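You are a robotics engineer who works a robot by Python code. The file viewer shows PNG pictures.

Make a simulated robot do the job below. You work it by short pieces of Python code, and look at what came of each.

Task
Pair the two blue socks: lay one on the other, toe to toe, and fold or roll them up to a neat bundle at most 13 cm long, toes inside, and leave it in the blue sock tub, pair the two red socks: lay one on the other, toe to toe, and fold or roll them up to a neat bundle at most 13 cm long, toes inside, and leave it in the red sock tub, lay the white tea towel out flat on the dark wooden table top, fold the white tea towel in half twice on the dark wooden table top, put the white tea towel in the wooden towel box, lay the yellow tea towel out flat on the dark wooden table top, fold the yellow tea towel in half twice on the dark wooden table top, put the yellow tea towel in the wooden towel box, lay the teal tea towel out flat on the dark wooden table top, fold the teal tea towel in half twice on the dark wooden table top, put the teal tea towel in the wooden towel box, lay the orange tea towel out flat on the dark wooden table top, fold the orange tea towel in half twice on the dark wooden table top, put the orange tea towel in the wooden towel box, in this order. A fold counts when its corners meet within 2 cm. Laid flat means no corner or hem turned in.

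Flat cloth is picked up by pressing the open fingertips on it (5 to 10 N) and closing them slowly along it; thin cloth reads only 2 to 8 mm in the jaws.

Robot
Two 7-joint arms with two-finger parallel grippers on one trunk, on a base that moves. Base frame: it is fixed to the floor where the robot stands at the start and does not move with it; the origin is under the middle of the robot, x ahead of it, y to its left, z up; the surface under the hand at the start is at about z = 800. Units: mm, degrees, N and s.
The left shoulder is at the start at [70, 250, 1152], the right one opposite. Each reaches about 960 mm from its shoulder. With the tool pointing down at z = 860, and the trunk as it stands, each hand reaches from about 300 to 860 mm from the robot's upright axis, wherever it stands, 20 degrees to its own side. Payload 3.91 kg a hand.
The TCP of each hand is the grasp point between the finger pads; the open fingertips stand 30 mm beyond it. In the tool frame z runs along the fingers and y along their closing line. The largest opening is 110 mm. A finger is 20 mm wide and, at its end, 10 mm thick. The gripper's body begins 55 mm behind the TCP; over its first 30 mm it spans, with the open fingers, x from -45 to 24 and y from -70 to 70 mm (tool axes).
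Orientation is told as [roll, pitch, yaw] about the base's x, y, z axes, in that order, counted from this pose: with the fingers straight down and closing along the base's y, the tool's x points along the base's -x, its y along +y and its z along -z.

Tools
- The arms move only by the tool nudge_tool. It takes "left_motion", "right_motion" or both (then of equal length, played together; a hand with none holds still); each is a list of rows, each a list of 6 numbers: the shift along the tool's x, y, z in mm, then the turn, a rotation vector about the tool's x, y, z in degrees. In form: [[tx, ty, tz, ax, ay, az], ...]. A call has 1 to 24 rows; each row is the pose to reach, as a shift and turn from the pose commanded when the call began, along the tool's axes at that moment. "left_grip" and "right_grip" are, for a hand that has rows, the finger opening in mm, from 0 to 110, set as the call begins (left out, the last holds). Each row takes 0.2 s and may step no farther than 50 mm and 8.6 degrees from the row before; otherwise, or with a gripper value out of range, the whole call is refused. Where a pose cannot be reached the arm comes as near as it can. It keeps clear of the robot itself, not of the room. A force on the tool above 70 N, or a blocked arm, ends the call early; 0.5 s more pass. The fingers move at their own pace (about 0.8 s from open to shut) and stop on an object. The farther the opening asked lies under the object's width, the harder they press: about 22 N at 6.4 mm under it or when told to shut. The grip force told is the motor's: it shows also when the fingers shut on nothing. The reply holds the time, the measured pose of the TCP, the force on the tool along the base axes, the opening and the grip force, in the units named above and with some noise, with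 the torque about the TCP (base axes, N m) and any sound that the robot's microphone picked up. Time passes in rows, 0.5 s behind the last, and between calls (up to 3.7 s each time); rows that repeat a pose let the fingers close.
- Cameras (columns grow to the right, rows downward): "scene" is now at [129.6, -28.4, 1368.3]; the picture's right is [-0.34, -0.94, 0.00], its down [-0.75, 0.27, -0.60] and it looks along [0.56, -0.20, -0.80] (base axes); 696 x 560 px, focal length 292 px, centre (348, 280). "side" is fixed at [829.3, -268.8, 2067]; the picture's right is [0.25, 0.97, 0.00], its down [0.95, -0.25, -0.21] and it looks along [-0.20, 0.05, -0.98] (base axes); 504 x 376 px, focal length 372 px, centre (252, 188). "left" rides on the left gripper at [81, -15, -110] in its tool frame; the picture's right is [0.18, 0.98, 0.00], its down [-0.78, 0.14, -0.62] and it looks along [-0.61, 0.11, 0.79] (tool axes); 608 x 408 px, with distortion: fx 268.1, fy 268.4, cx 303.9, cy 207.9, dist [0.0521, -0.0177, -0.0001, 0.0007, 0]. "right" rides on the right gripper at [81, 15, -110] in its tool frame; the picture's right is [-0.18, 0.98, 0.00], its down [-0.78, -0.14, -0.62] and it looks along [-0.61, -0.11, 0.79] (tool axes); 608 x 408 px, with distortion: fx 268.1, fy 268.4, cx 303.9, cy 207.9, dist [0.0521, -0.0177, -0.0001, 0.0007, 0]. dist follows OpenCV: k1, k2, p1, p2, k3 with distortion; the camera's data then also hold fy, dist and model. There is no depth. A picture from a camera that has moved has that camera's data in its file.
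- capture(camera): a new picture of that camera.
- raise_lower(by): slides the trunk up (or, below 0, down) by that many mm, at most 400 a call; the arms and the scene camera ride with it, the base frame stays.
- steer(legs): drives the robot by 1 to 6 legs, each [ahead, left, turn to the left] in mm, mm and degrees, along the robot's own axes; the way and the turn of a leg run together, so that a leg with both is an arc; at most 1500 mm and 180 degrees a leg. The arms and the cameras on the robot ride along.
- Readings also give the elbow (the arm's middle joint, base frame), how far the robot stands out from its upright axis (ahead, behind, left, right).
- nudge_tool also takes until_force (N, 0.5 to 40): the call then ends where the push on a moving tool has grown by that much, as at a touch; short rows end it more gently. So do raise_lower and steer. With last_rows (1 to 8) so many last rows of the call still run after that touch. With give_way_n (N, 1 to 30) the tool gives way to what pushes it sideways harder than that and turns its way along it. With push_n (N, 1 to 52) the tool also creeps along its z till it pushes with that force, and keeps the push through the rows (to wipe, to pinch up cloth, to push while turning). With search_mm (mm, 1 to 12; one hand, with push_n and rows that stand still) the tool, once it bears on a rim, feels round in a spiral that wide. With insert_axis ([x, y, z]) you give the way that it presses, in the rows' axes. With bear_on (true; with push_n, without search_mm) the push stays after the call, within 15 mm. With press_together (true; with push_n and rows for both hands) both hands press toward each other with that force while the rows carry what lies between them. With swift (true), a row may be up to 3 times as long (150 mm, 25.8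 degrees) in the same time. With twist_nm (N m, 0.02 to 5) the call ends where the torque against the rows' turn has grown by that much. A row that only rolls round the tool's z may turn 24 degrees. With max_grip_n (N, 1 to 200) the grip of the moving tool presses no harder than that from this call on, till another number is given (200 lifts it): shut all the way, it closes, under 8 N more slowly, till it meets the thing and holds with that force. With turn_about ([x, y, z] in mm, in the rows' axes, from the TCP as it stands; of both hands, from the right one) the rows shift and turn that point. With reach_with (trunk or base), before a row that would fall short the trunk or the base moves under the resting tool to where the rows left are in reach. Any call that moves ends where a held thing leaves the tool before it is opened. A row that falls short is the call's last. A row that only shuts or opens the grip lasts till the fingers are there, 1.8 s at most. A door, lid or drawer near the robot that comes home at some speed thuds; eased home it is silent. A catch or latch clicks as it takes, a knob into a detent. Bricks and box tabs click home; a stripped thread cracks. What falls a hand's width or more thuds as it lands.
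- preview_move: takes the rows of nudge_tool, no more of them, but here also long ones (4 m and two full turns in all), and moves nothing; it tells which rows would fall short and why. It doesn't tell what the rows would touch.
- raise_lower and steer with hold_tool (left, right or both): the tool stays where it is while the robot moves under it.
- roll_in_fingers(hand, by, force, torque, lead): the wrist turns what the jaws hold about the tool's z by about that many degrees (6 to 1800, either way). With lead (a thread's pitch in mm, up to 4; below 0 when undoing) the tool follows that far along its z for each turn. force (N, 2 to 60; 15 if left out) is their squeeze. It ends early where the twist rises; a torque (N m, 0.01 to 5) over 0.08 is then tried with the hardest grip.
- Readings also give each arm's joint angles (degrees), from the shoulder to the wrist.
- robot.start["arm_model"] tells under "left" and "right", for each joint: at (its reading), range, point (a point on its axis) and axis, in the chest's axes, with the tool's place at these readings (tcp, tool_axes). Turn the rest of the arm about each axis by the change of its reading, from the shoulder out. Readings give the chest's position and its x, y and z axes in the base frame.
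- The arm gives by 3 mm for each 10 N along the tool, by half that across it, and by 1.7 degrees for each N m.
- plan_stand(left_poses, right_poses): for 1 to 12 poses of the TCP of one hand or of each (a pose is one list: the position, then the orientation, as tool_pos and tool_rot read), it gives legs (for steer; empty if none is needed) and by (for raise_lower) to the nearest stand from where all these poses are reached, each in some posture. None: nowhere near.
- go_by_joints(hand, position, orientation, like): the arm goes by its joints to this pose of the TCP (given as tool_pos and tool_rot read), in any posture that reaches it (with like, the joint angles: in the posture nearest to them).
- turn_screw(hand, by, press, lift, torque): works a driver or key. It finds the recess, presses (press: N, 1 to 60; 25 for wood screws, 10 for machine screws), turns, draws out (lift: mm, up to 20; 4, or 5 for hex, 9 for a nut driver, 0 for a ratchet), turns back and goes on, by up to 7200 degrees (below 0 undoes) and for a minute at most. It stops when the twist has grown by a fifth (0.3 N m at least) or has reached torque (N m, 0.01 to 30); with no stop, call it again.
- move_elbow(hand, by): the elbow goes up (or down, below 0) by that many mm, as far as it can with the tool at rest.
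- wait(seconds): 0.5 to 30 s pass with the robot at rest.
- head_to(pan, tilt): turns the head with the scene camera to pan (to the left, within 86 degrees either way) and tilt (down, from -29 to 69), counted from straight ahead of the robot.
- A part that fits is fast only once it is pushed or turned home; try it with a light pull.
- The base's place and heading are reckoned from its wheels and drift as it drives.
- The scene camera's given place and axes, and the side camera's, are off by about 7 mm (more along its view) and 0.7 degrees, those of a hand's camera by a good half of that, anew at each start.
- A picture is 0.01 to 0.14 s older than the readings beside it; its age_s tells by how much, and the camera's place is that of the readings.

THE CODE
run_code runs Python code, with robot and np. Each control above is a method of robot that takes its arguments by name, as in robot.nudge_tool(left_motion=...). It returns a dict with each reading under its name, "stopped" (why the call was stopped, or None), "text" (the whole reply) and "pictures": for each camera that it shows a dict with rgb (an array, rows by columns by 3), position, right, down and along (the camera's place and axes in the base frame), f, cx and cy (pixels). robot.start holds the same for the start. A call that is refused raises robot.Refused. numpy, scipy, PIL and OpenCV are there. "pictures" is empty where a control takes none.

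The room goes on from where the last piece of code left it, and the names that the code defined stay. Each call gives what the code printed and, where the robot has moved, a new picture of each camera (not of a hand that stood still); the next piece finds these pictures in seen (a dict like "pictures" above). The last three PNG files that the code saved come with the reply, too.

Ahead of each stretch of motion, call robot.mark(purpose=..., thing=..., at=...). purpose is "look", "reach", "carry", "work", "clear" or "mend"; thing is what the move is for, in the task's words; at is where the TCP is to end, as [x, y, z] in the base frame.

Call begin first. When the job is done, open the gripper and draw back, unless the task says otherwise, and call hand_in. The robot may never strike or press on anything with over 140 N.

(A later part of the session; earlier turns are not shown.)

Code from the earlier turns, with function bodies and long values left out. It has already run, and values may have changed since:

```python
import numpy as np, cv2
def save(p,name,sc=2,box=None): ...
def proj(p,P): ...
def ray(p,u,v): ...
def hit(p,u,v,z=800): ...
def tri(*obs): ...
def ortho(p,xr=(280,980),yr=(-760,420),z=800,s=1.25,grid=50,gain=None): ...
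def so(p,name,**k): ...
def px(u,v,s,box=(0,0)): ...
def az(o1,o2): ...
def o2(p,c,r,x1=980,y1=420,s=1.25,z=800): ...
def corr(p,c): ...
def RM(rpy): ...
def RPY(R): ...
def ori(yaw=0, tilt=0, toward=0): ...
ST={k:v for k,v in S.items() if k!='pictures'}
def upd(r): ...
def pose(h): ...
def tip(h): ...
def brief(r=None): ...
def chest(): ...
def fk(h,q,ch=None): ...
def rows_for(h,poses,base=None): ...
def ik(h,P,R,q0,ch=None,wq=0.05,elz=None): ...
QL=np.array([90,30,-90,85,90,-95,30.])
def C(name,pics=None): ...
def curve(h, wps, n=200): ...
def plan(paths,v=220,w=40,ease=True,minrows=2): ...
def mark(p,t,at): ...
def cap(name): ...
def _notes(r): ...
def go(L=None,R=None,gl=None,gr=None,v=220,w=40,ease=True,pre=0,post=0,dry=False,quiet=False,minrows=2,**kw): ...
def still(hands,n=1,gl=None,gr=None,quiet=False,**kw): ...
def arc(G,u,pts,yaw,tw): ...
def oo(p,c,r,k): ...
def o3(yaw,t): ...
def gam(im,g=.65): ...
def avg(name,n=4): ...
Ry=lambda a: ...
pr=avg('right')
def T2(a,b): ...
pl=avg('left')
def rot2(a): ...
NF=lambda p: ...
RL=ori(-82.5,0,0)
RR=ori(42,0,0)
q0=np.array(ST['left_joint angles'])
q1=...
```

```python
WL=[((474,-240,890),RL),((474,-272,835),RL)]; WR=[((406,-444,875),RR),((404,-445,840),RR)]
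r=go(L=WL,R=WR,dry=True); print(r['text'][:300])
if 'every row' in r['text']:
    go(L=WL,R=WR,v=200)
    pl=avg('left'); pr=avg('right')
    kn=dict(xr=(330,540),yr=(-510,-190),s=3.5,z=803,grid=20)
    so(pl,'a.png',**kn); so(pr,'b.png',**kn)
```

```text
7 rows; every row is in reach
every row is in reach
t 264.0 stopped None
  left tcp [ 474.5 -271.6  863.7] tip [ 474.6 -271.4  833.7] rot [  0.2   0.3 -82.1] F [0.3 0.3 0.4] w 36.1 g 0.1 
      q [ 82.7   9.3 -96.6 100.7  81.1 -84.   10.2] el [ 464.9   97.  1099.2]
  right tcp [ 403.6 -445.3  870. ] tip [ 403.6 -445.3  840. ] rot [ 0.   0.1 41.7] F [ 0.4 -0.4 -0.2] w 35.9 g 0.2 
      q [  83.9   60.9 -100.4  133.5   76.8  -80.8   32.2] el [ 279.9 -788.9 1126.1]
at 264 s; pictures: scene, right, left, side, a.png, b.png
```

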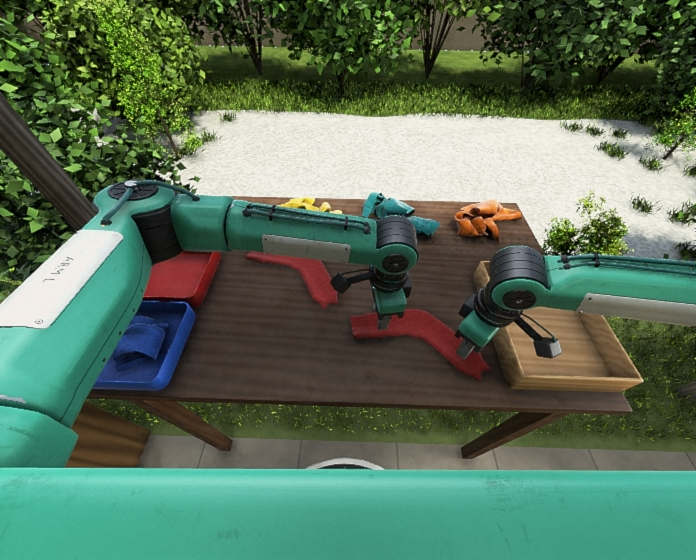

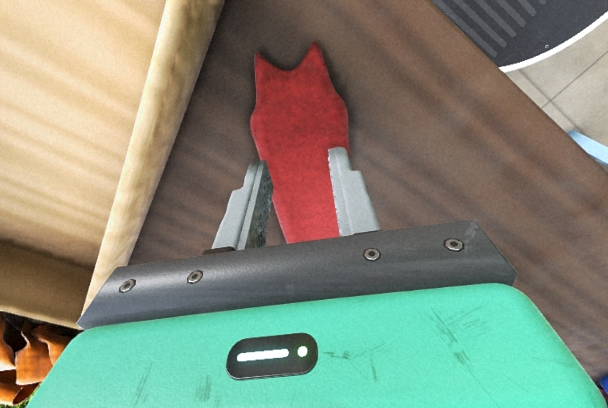

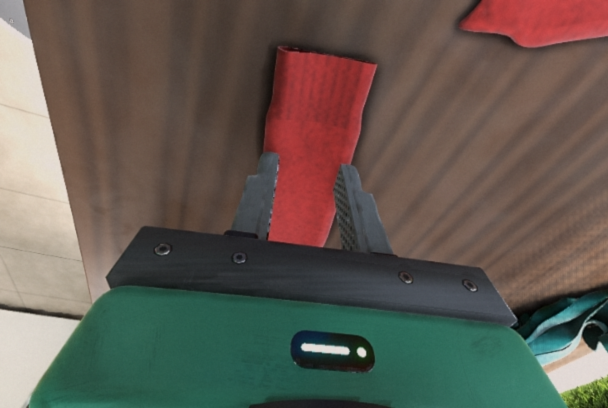

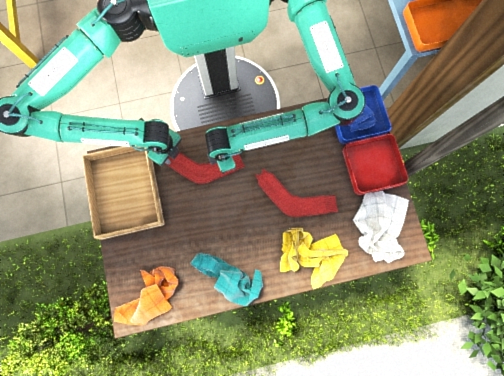

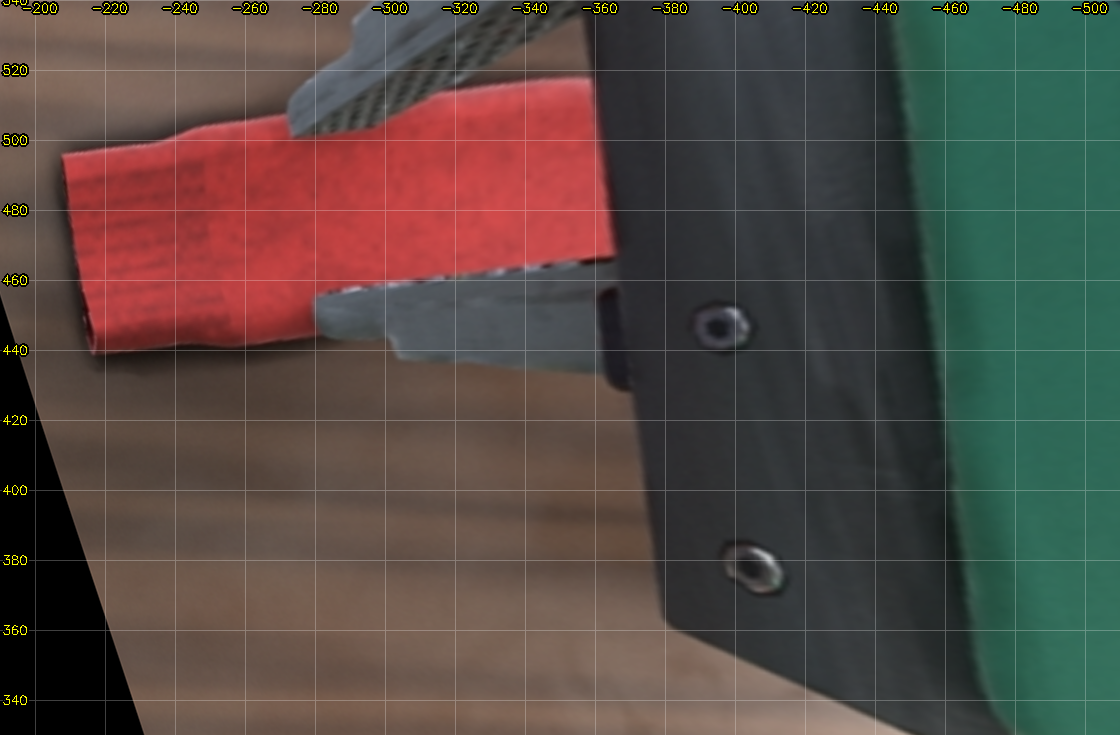

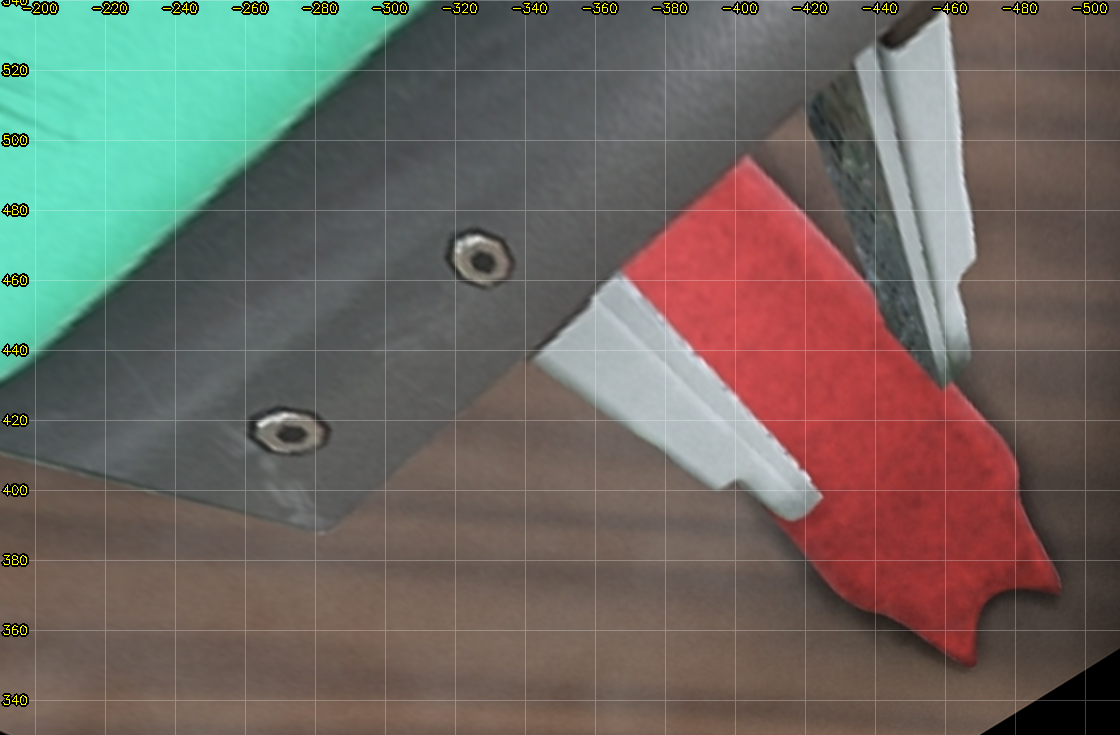

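```python
gL=np.array([475,-273.]); gR=np.array([404.5,-443.])
r=go(L=[((*gL,798),RL)],R=[((*gR,803.5),RR)],v=40,ease=False,until_force=3,quiet=True)
still(['left','right'],3,push_n=7,quiet=True)
still(['left','right'],5,gl=0,gr=0,push_n=7)
tL=NF(gL); tR=NF(gR); print(tL,tR)
```

```text
NOTE ["stopped in row 5 (left hand): the force on the tool changed by as much as was asked; the commanded pose now lies on the row's line, as far along as the tool got"]
t 269.3 stopped None
  left tcp [ 474.3 -273.4  831.1] tip [ 474.4 -273.4  801.1] rot [  0.2  -0.1 -82.8] F [0.2 0.5 6.2] w 3.4 g 17.5 
      q [ 79.8   9.  -98.4  99.1  78.  -81.8   9. ] el [ 462.    93.9 1079.1]
  right tcp [ 404.8 -442.8  835.4] tip [ 404.9 -442.8  805.4] rot [-0.1 -0.2 42.2] F [ 0.7 -2.   7.9] w 3.4 g 21.7 
      q [  79.8   59.7 -101.9  131.5   71.7  -78.1   32.1] el [ 285.1 -784.1 1109. ]
[692.8   4.7] [ 578.1 -139.2]
at 269 s; pictures: scene, right, left, side
```

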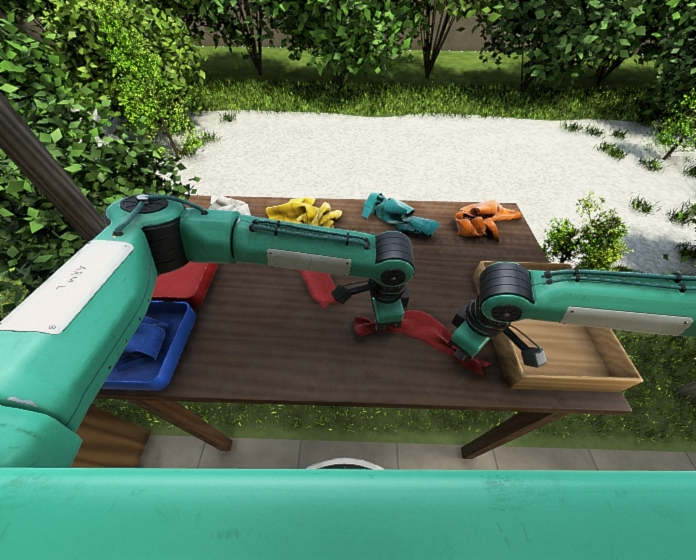

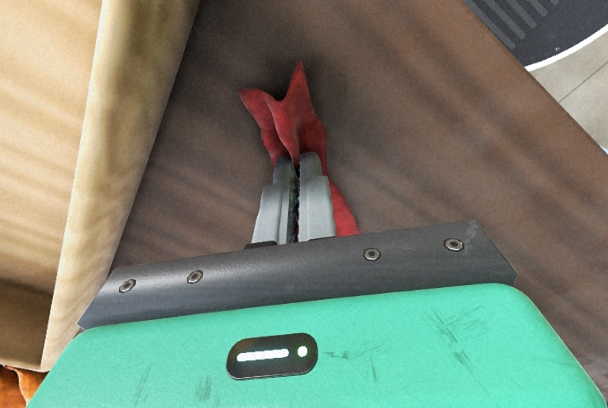

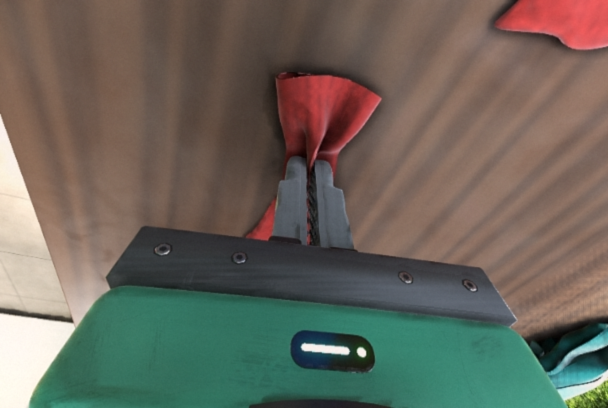

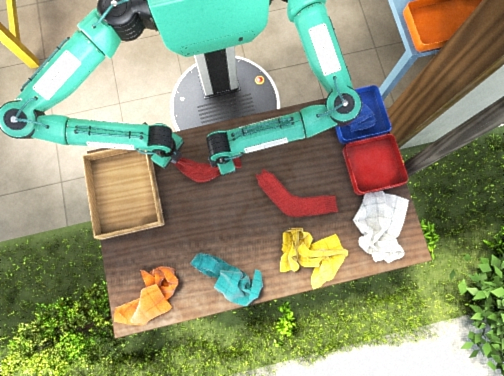

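```python
RL2=ori(-98.5,0,0); RR2=ori(26,0,0); out=np.array([0.79,-0.61])
mark('carry','red socks',(*tL,812))
mid=lambda a,b,t:(1-t)*a+t*b
WL=[((*mid(gL,tL,.06),850),RL),((*mid(gL,tL,.55),880),ori(-91,0,0)),((*(tL+18*out),860),RL2)]
WR=[((*mid(gR,tR,.06),855),RR),((*mid(gR,tR,.55),885),ori(33.5,0,0)),((*(tR+18*out),865),RR2)]
r=go(L=WL,R=WR,dry=True); print(r['text'][:300])
if 'every row' in r['text']:
    go(L=WL,R=WR,v=200)
    pl=avg('left'); pr=avg('right'); pc=avg('scene')
    save(gam(pc['rgb'],0.8),'a.png',6,(210,190,410,340))
```

```text
11 rows; every row is in reach
every row is in reach
t 272.6 stopped None
  left tcp [707.4  -3.7 884.8] tip [707.3  -3.7 854.8] rot [ -0.2   0.  -98.3] F [-0.1  0.2  0. ] w 3.4 g 17.5 
      q [ 85.4  30.4 -93.2  74.1  87.5 -83.7 -54.2] el [ 424.9  235.8 1120.9]
  right tcp [ 593.1 -150.6  891.5] tip [ 593.1 -150.5  861.5] rot [ 0.2  0.  26. ] F [-0.1 -0.2  0. ] w 3.1 g 22.6 
      q [ 85.   10.3 -93.   83.8  85.4 -85.3  47.8] el [ 465.9 -501.  1115. ]
at 273 s; pictures: scene, right, left, side, a.png
```

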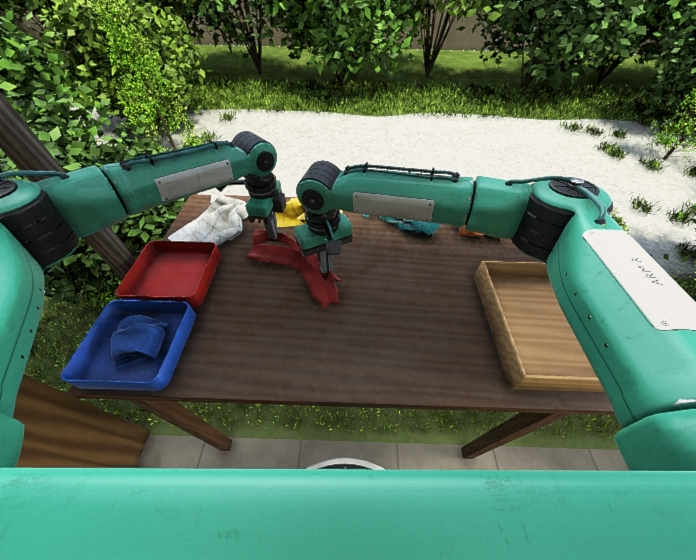

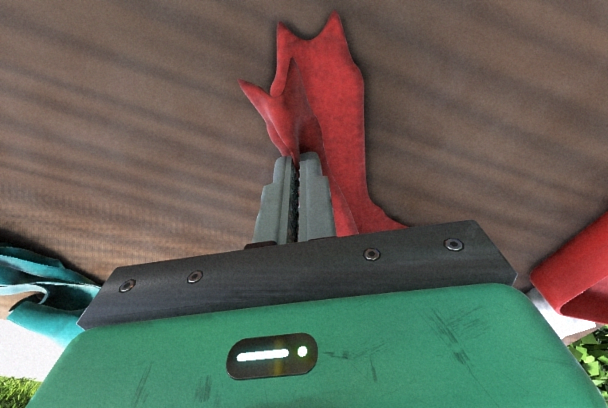

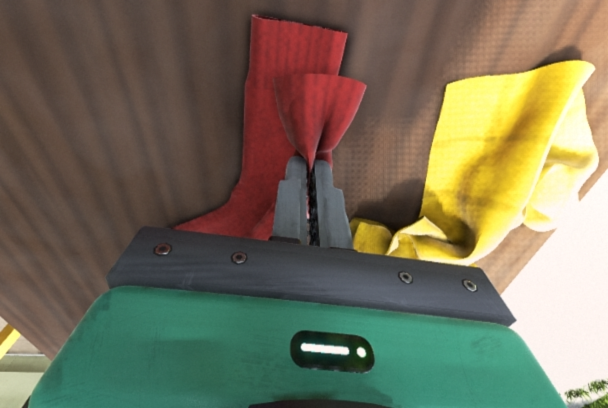

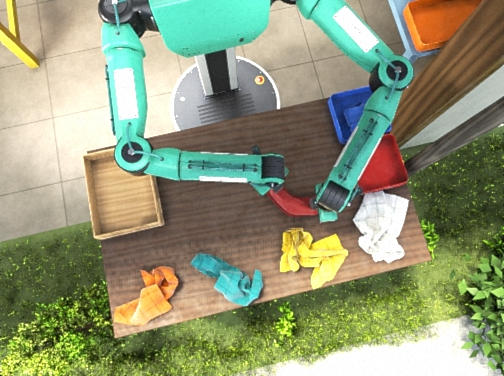

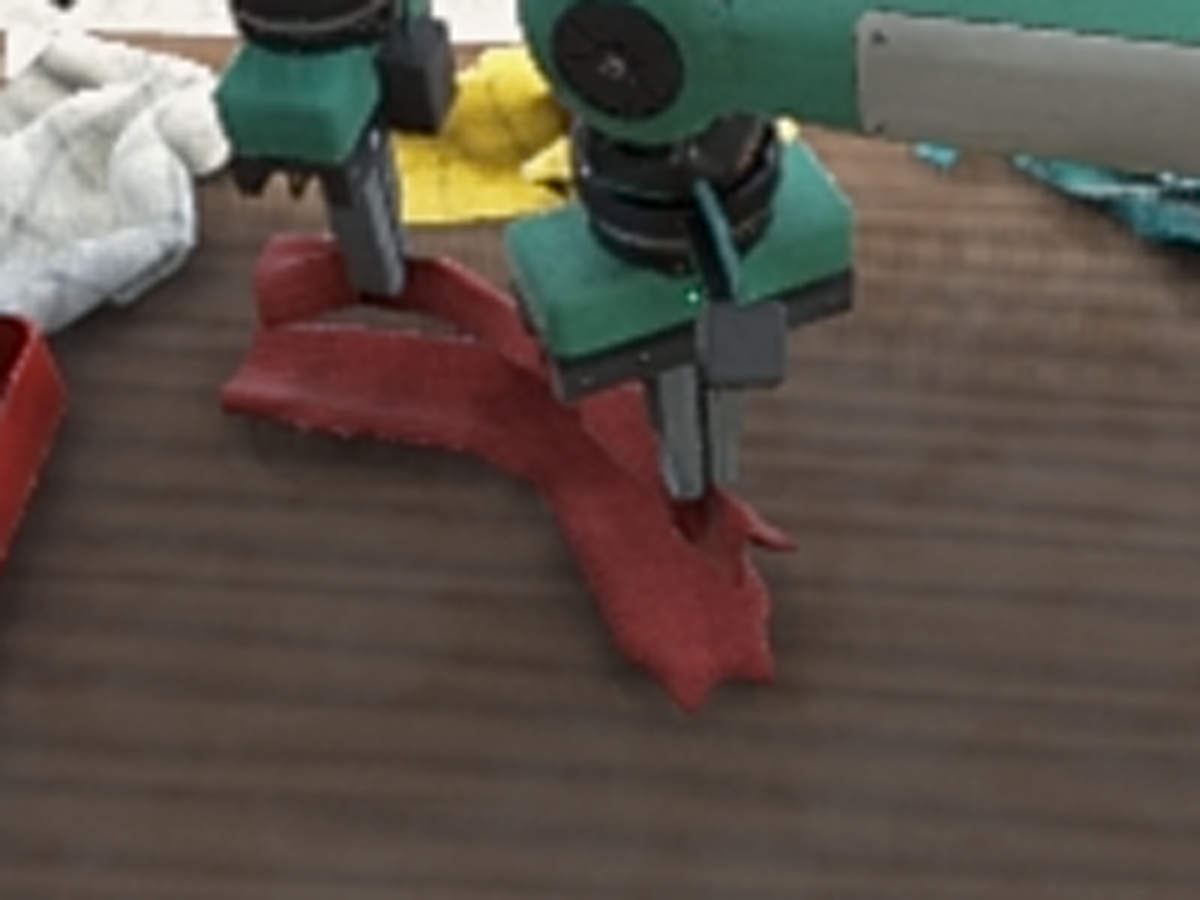

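```python
kf=dict(xr=(490,760),yr=(-210,100),s=3.5,z=803,grid=20)
so(pl,'a.png',gain=0.7,**kf); so(pr,'b.png',gain=0.7,**kf); print(ST['chest position'],ST['trunk travel left (down, up)'])
```

```text
[5.9, -197.5, 1150.2] [-587.0, 353.0]
at 273 s; pictures: a.png, b.png
```

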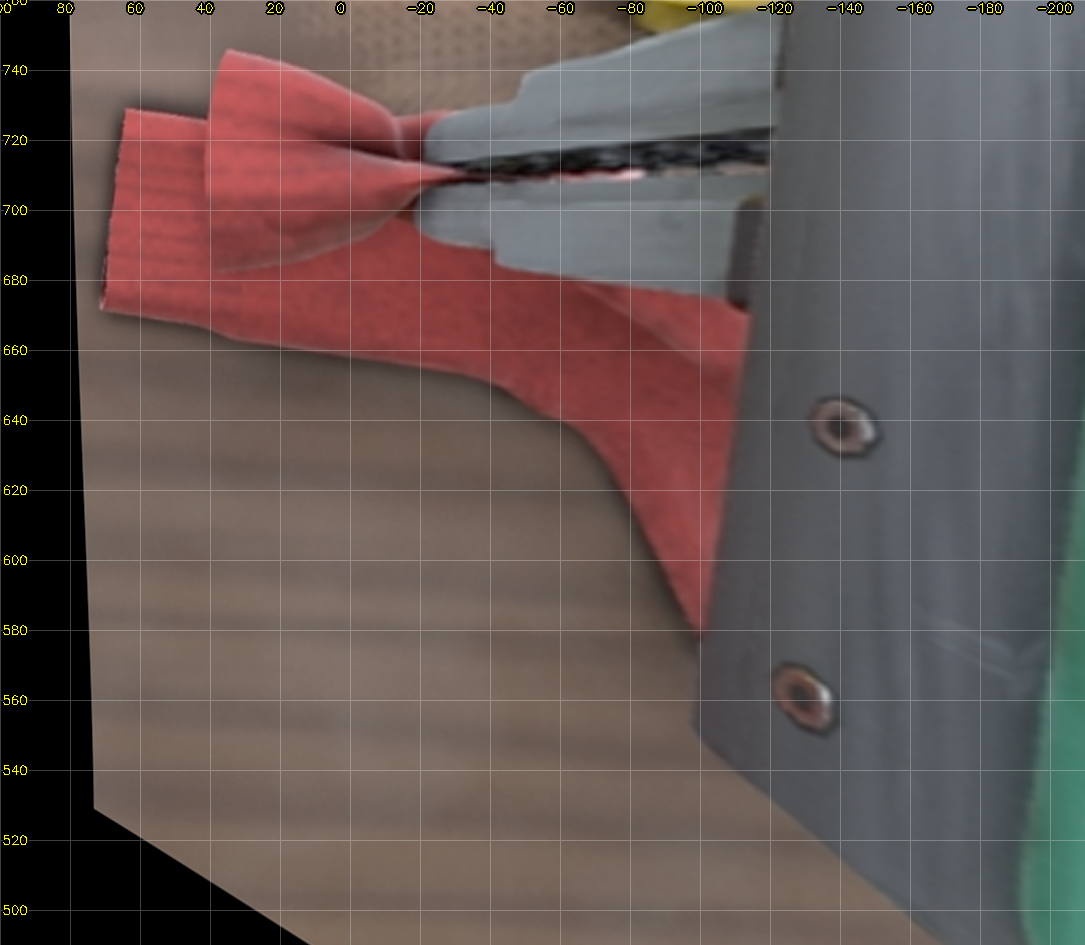

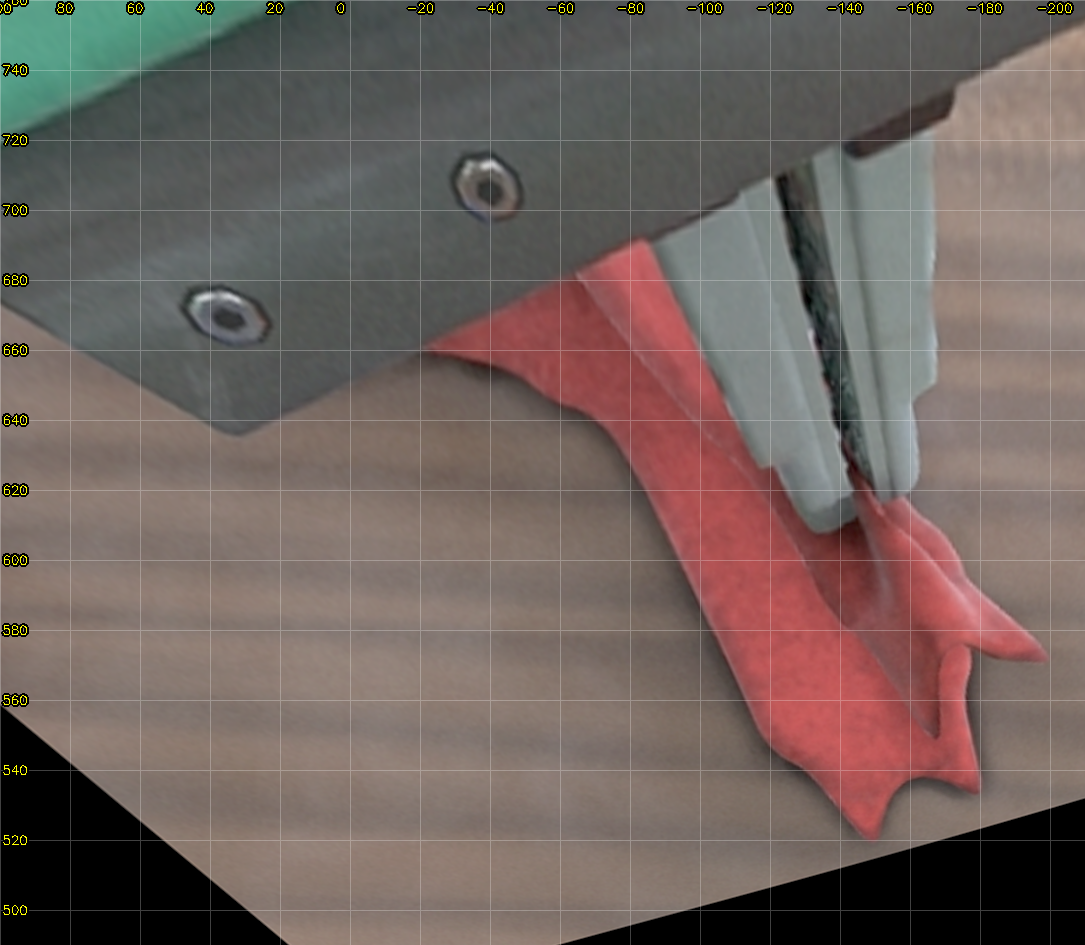

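```python
tL=np.array([691,6.]); tR=np.array([580.5,-141.])
go(L=[((*(tL+14*out),828),RL2),((*(tL+2*out),813),RL2)],R=[((*(tR+14*out),833),RR2),((*(tR+2*out),817),RR2)],v=80,quiet=True)
go(L=[((*tL,802),RL2)],R=[((*tR,806),RR2)],v=25,ease=False,until_force=1.5)
mark('clear','red socks',(*tL,900))
still(['left','right'],1,gl=40,gr=40)
go(L=[((*tL,850),RL2),((680,25,905),RL2)],R=[((*tR,855),RR2),((520,-290,930),RR2)],v=200)
pl=avg('left'); pr=avg('right'); pc=avg('scene'); ps=avg('side')
so(pc,'a.png',gain=0.7,**kf); so(ps,'b.png',**kf); so(pl,'c.png',gain=0.7,**kf)
```

```text
NOTE ["stopped in row 3 (left hand): the force on the tool changed by as much as was asked; the commanded pose now lies on the row's line, as far along as the tool got"]
t 276.3 stopped stopped in row 3 (left hand): the force on the tool changed by as much as was asked; the commanded pose now lies on the row's line, as far along as the tool got
  left tcp [690.7   4.3 836.4] tip [690.8   4.3 806.4] rot [  0.2   0.  -98.7] F [0.1 0.2 1.4] w 3.4 g 17.5 
      q [ 81.1  32.3 -93.9  76.8  84.3 -79.6 -53.3] el [ 414.9  247.9 1097. ]
  right tcp [ 581.  -141.5  840.4] tip [ 581.1 -141.4  810.4] rot [ 0.  -0.3 26. ] F [ 0.7 -0.2  1. ] w 3.1 g 22.2 
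      q [ 81.3   9.  -96.1  83.4  81.7 -81.4  49.4] el [ 464.1 -492.1 1089.1]
t 276.9 stopped None
  left tcp [690.8   5.  836.3] tip [690.8   4.9 806.3] rot [  0.1  -0.1 -98.7] F [-0.1  0.4  0.2] w 40.3 g 0.1 
      q [ 81.1  32.4 -93.9  76.8  84.3 -79.6 -53.4] el [ 415.  249. 1097.]
  right tcp [ 581.1 -141.   840.1] tip [ 581.2 -141.   810.1] rot [-0.1 -0.2 26. ] F [ 0.3 -0.5  0. ] w 40.0 g 0.1 
      q [ 81.3   8.9 -96.1  83.2  81.8 -81.5  49.4] el [ 463.9 -491.1 1090. ]
t 279.0 stopped None
  left tcp [680.4  25.2 935.3] tip [680.4  25.1 905.3] rot [  0.1  -0.1 -98.2] F [0.2 0.  0.1] w 40.3 g 0.0 
      q [ 88.5  36.9 -90.7  82.5  88.9 -87.9 -52.5] el [ 402.2  276.  1140.9]
  right tcp [ 520.7 -290.5  959.3] tip [ 520.5 -290.4  929.3] rot [ 0.3  0.2 26.2] F [ 0.4 -0.3  0.1] w 40.3 g 0.0 
      q [ 90.2  32.8 -89.9 110.4  90.3 -90.   51.4] el [ 416.8 -647.9 1151. ]
at 279 s; pictures: scene, right, left, side, a.png, b.png, c.png
```

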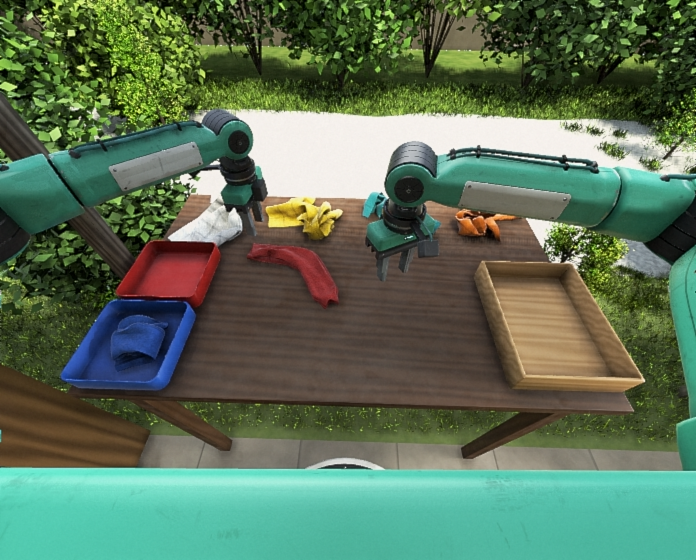

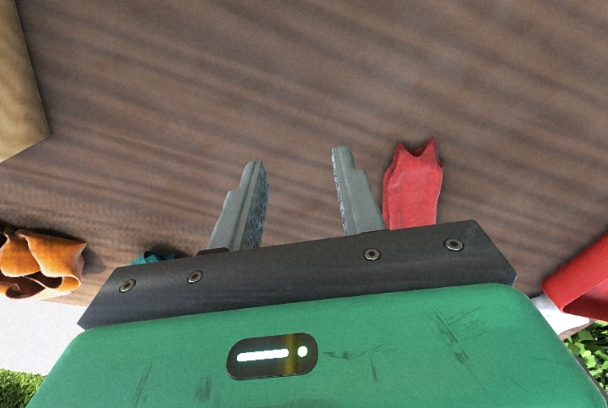

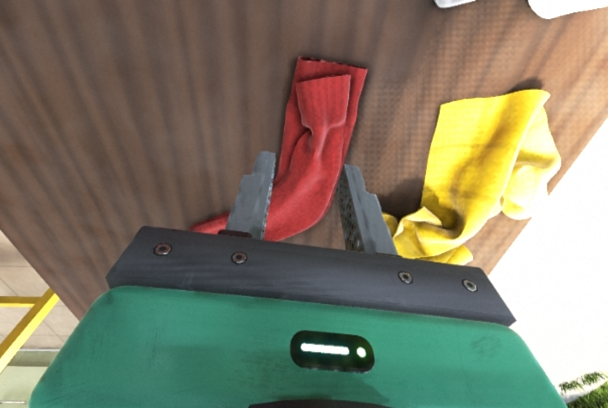

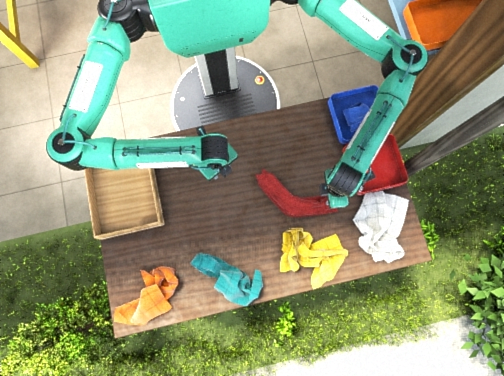

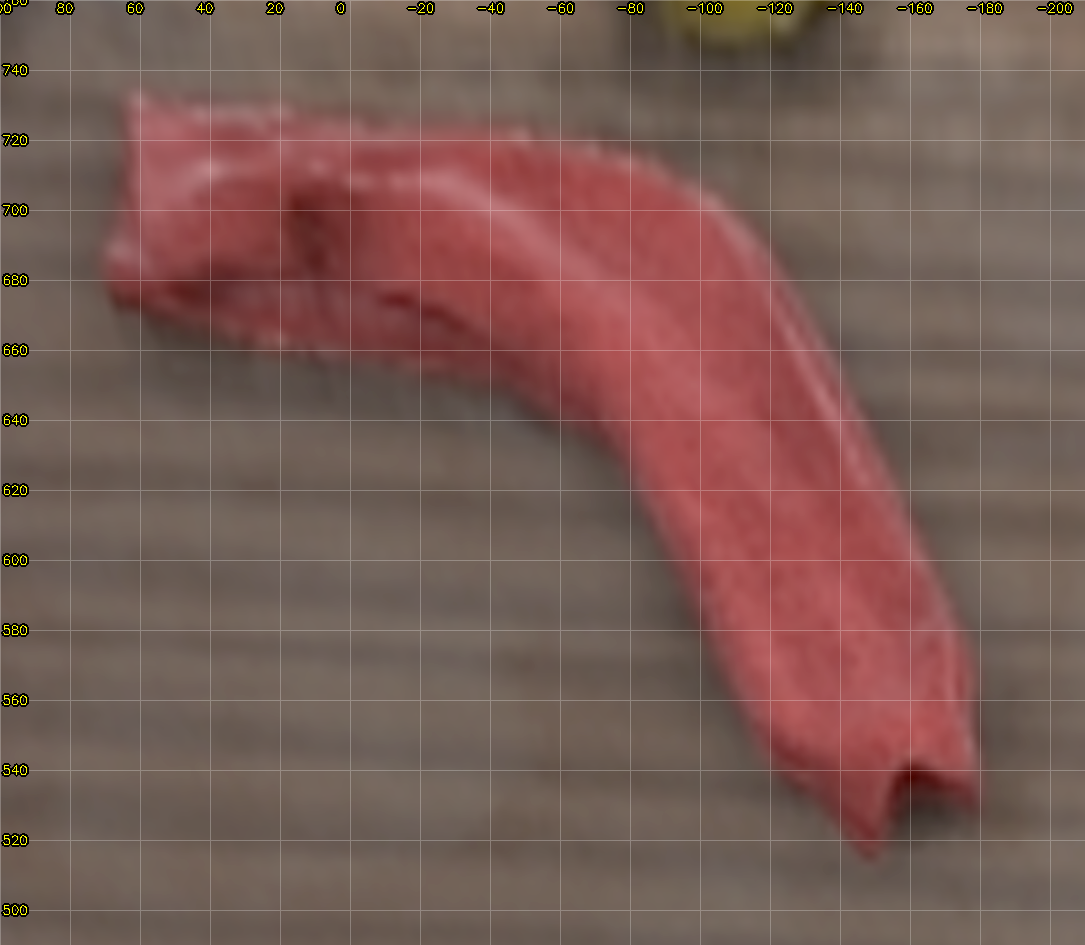

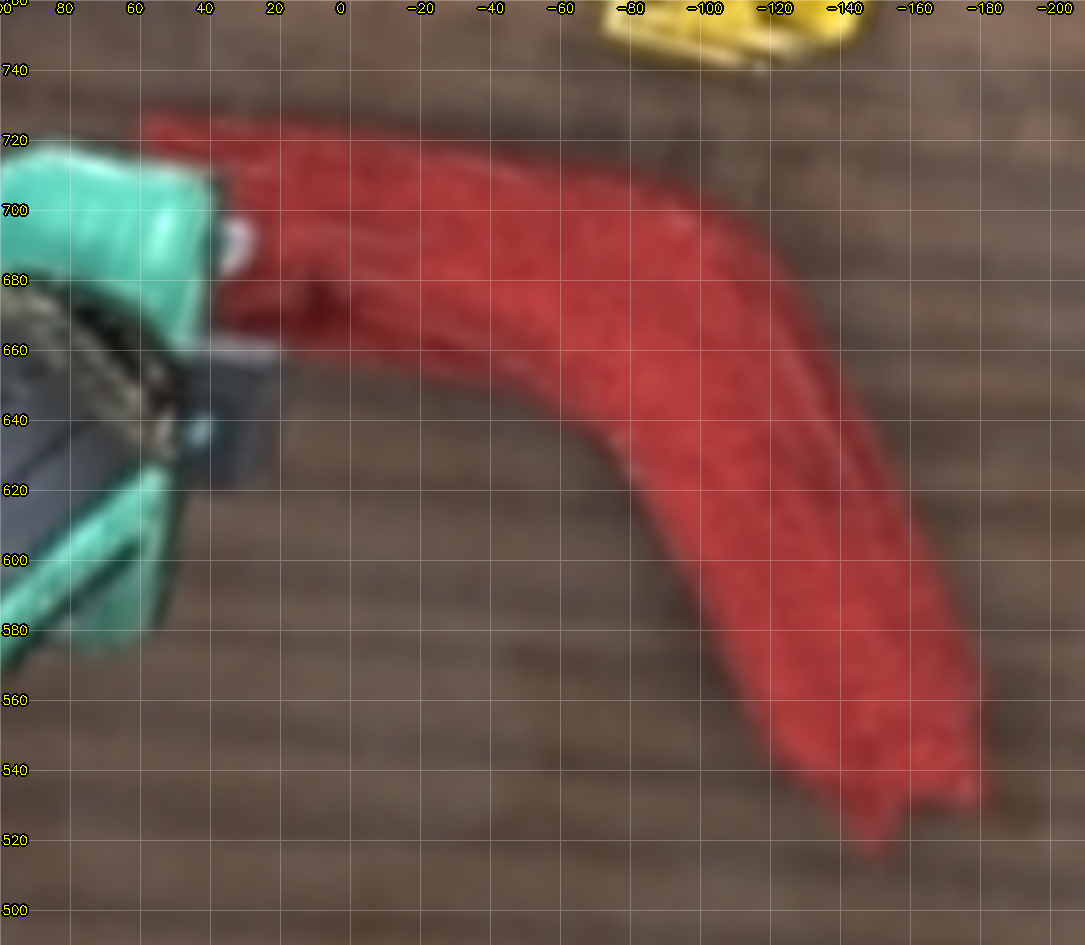

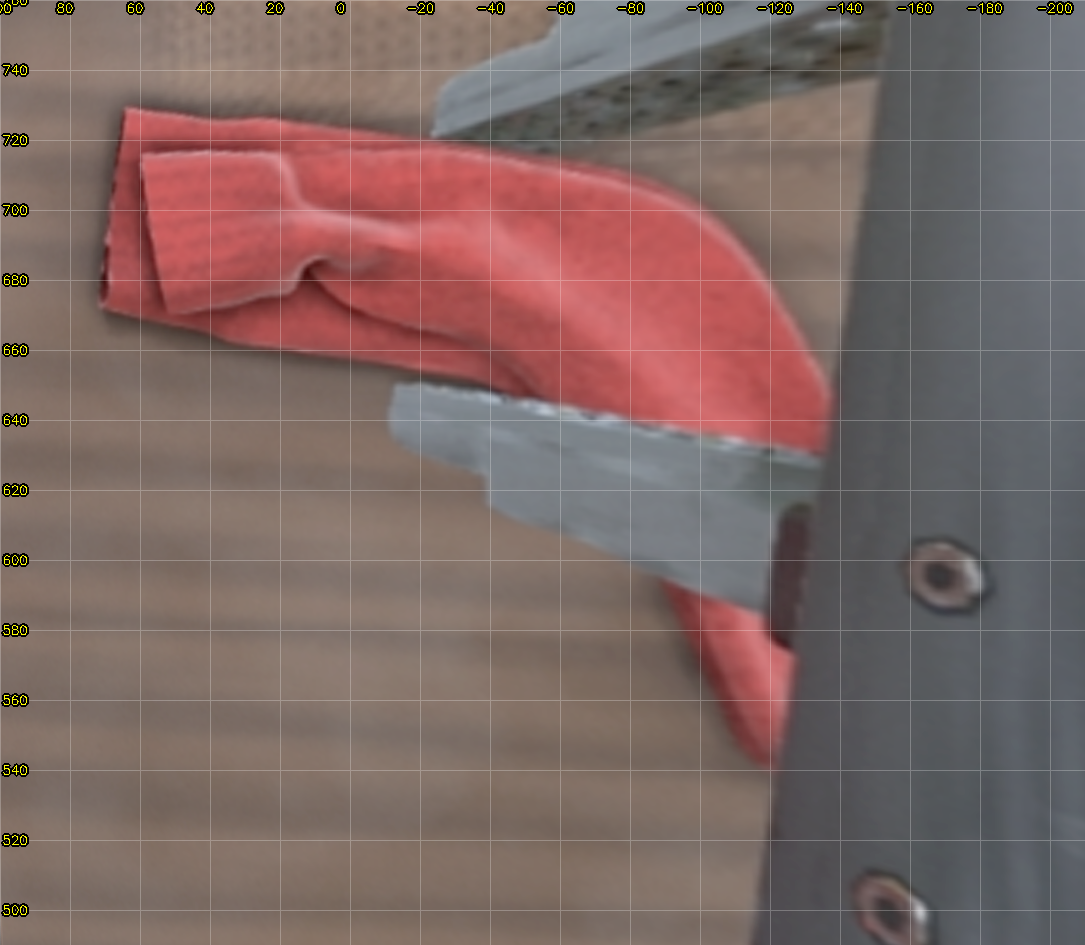

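```python
Rm=ori(-40,0,0); gm=np.array([651,-101.])
mark('reach','red socks',(*gm,803))
go(L=[((657,-80,868),ori(-48,0,0)),((*gm,828),Rm)],gl=42,v=180,w=55,quiet=True)
p1=cap('left')
r=go(L=[((*gm,799),Rm)],v=40,ease=False,until_force=4,quiet=True)
still(['left'],3,push_n=8,quiet=True)
still(['left'],5,gl=0,push_n=8)
pl=avg('left'); pc=avg('scene')
so(p1,'a.png',gain=0.7,**kf); save(pl,'b.png',2); so(pc,'c.png',gain=0.7,**kf)
```

```text
NOTE ["stopped in row 4 (left hand): the force on the tool changed by as much as was asked; the commanded pose now lies on the row's line, as far along as the tool got"]
t 286.7 stopped None
  left tcp [ 651.5 -100.9  832.6] tip [ 651.6 -100.9  802.6] rot [  0.1  -0.2 -39.9] F [1.2 0.8 8.5] w 6.5 g 13.9 
      q [ 79.5  24.5 -93.   81.6  81.2 -81.2  18.1] el [ 437.   198.8 1083. ]
  right tcp [ 520.1 -290.9  959.8] tip [ 519.9 -290.9  929.8] rot [ 0.2  0.3 26.2] F [ 0.5 -0.2  0. ] w 40.3 g 0.0 
      q [ 90.   32.7 -90.  110.3  90.2 -90.   51.4] el [ 417.9 -648.  1151.9]
at 287 s; pictures: scene, left, side, a.png, b.png, c.png
```

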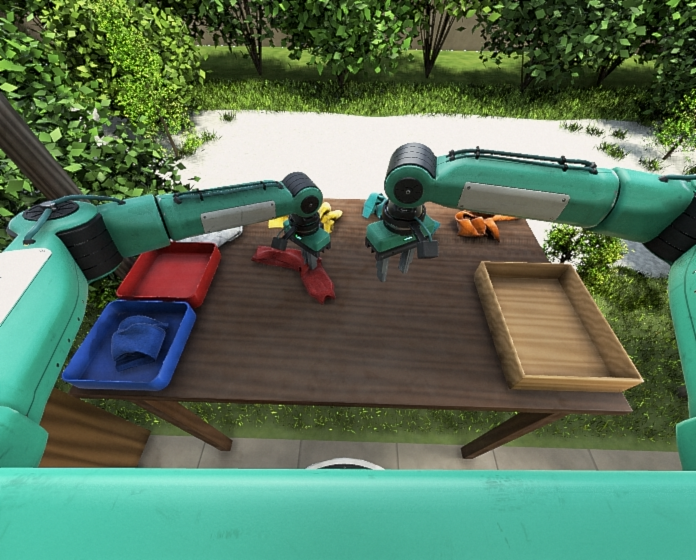

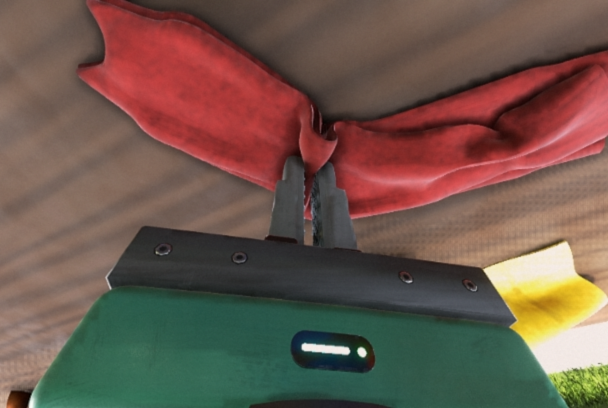

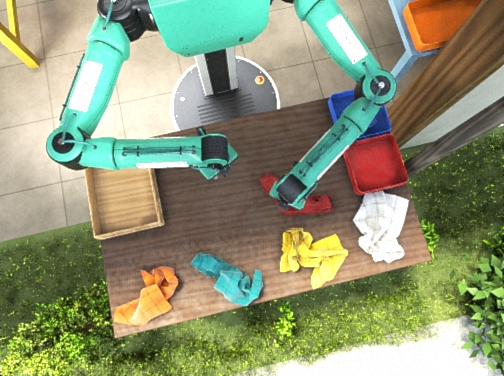

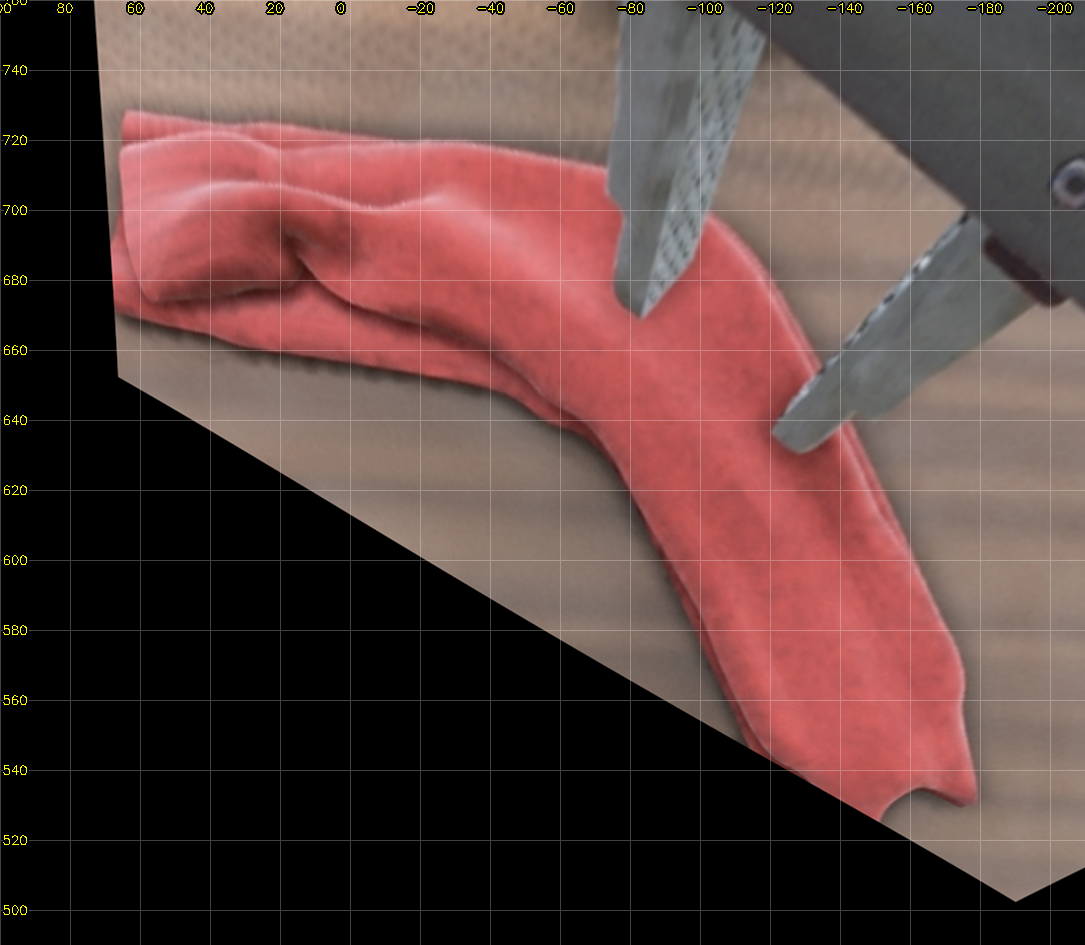

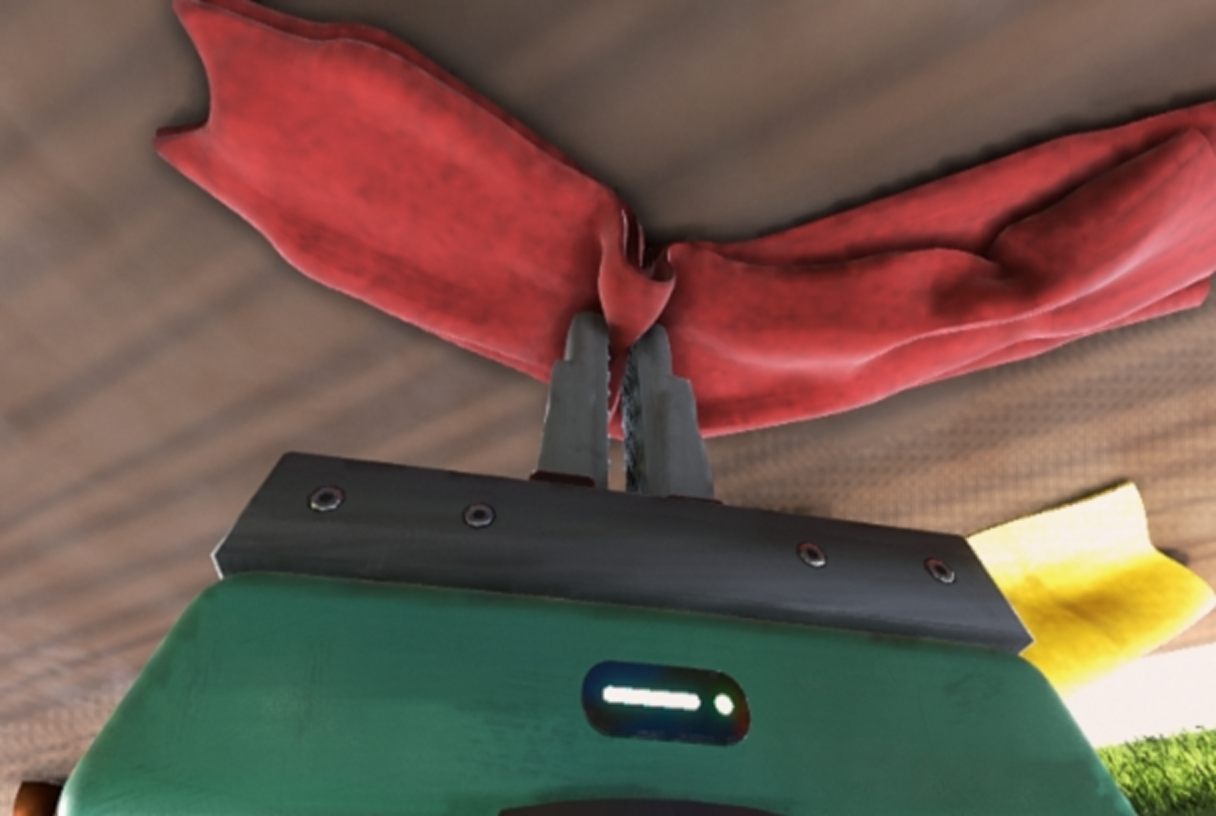

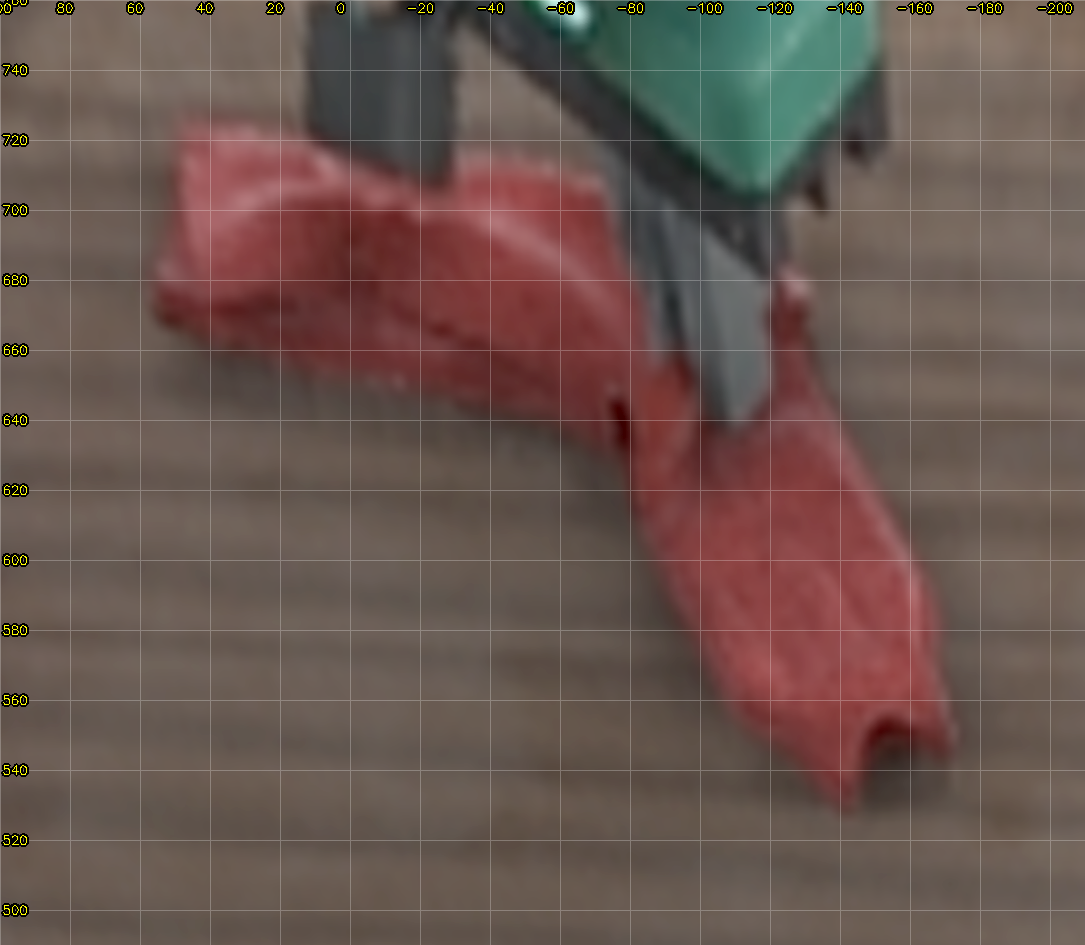

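```python
mark('carry','red socks',(560,195,1030))
W=[((642,-92,880),o3(-40,4)),((630,-65,985),o3(-48,10)),((600,50,1035),o3(-70,10)),((560,195,1030),o3(-90,10))]
r=go(L=W,dry=True); print(r['text'][:300])
if 'every row' in r['text']:
    go(L=W,v=190)
    pc=avg('scene',5); pl=avg('left'); ps=avg('side')
    save(gam(pc['rgb'],0.7),'a.png',6,(60,150,260,330)); save(pl,'b.png',2); save(ps,'c.png',9,(325,110,425,210))
```

```text
12 rows; every row is in reach
every row is in reach
t 290.6 stopped None
  left tcp [ 561.8  200.8 1055.6] tip [ 561.5  195.4 1026.1] rot [ -0.5 -10.3 -90.1] F [-0.2  0.4  0.1] w 6.2 g 13.5 
      q [ 92.2  67.  -78.7  99.4 101.8 -97.5 -55.7] el [ 244.9  411.9 1161.1]
  right tcp [ 520.6 -289.9  959.8] tip [ 520.4 -289.9  929.8] rot [ 0.2  0.4 26.2] F [ 0.4 -0.4 -0.4] w 40.3 g 0.0 
      q [ 90.1  32.7 -89.9 110.2  90.3 -90.1  51.3] el [ 418.2 -648.1 1151. ]
at 291 s; pictures: scene, left, side, a.png, b.png, c.png
```

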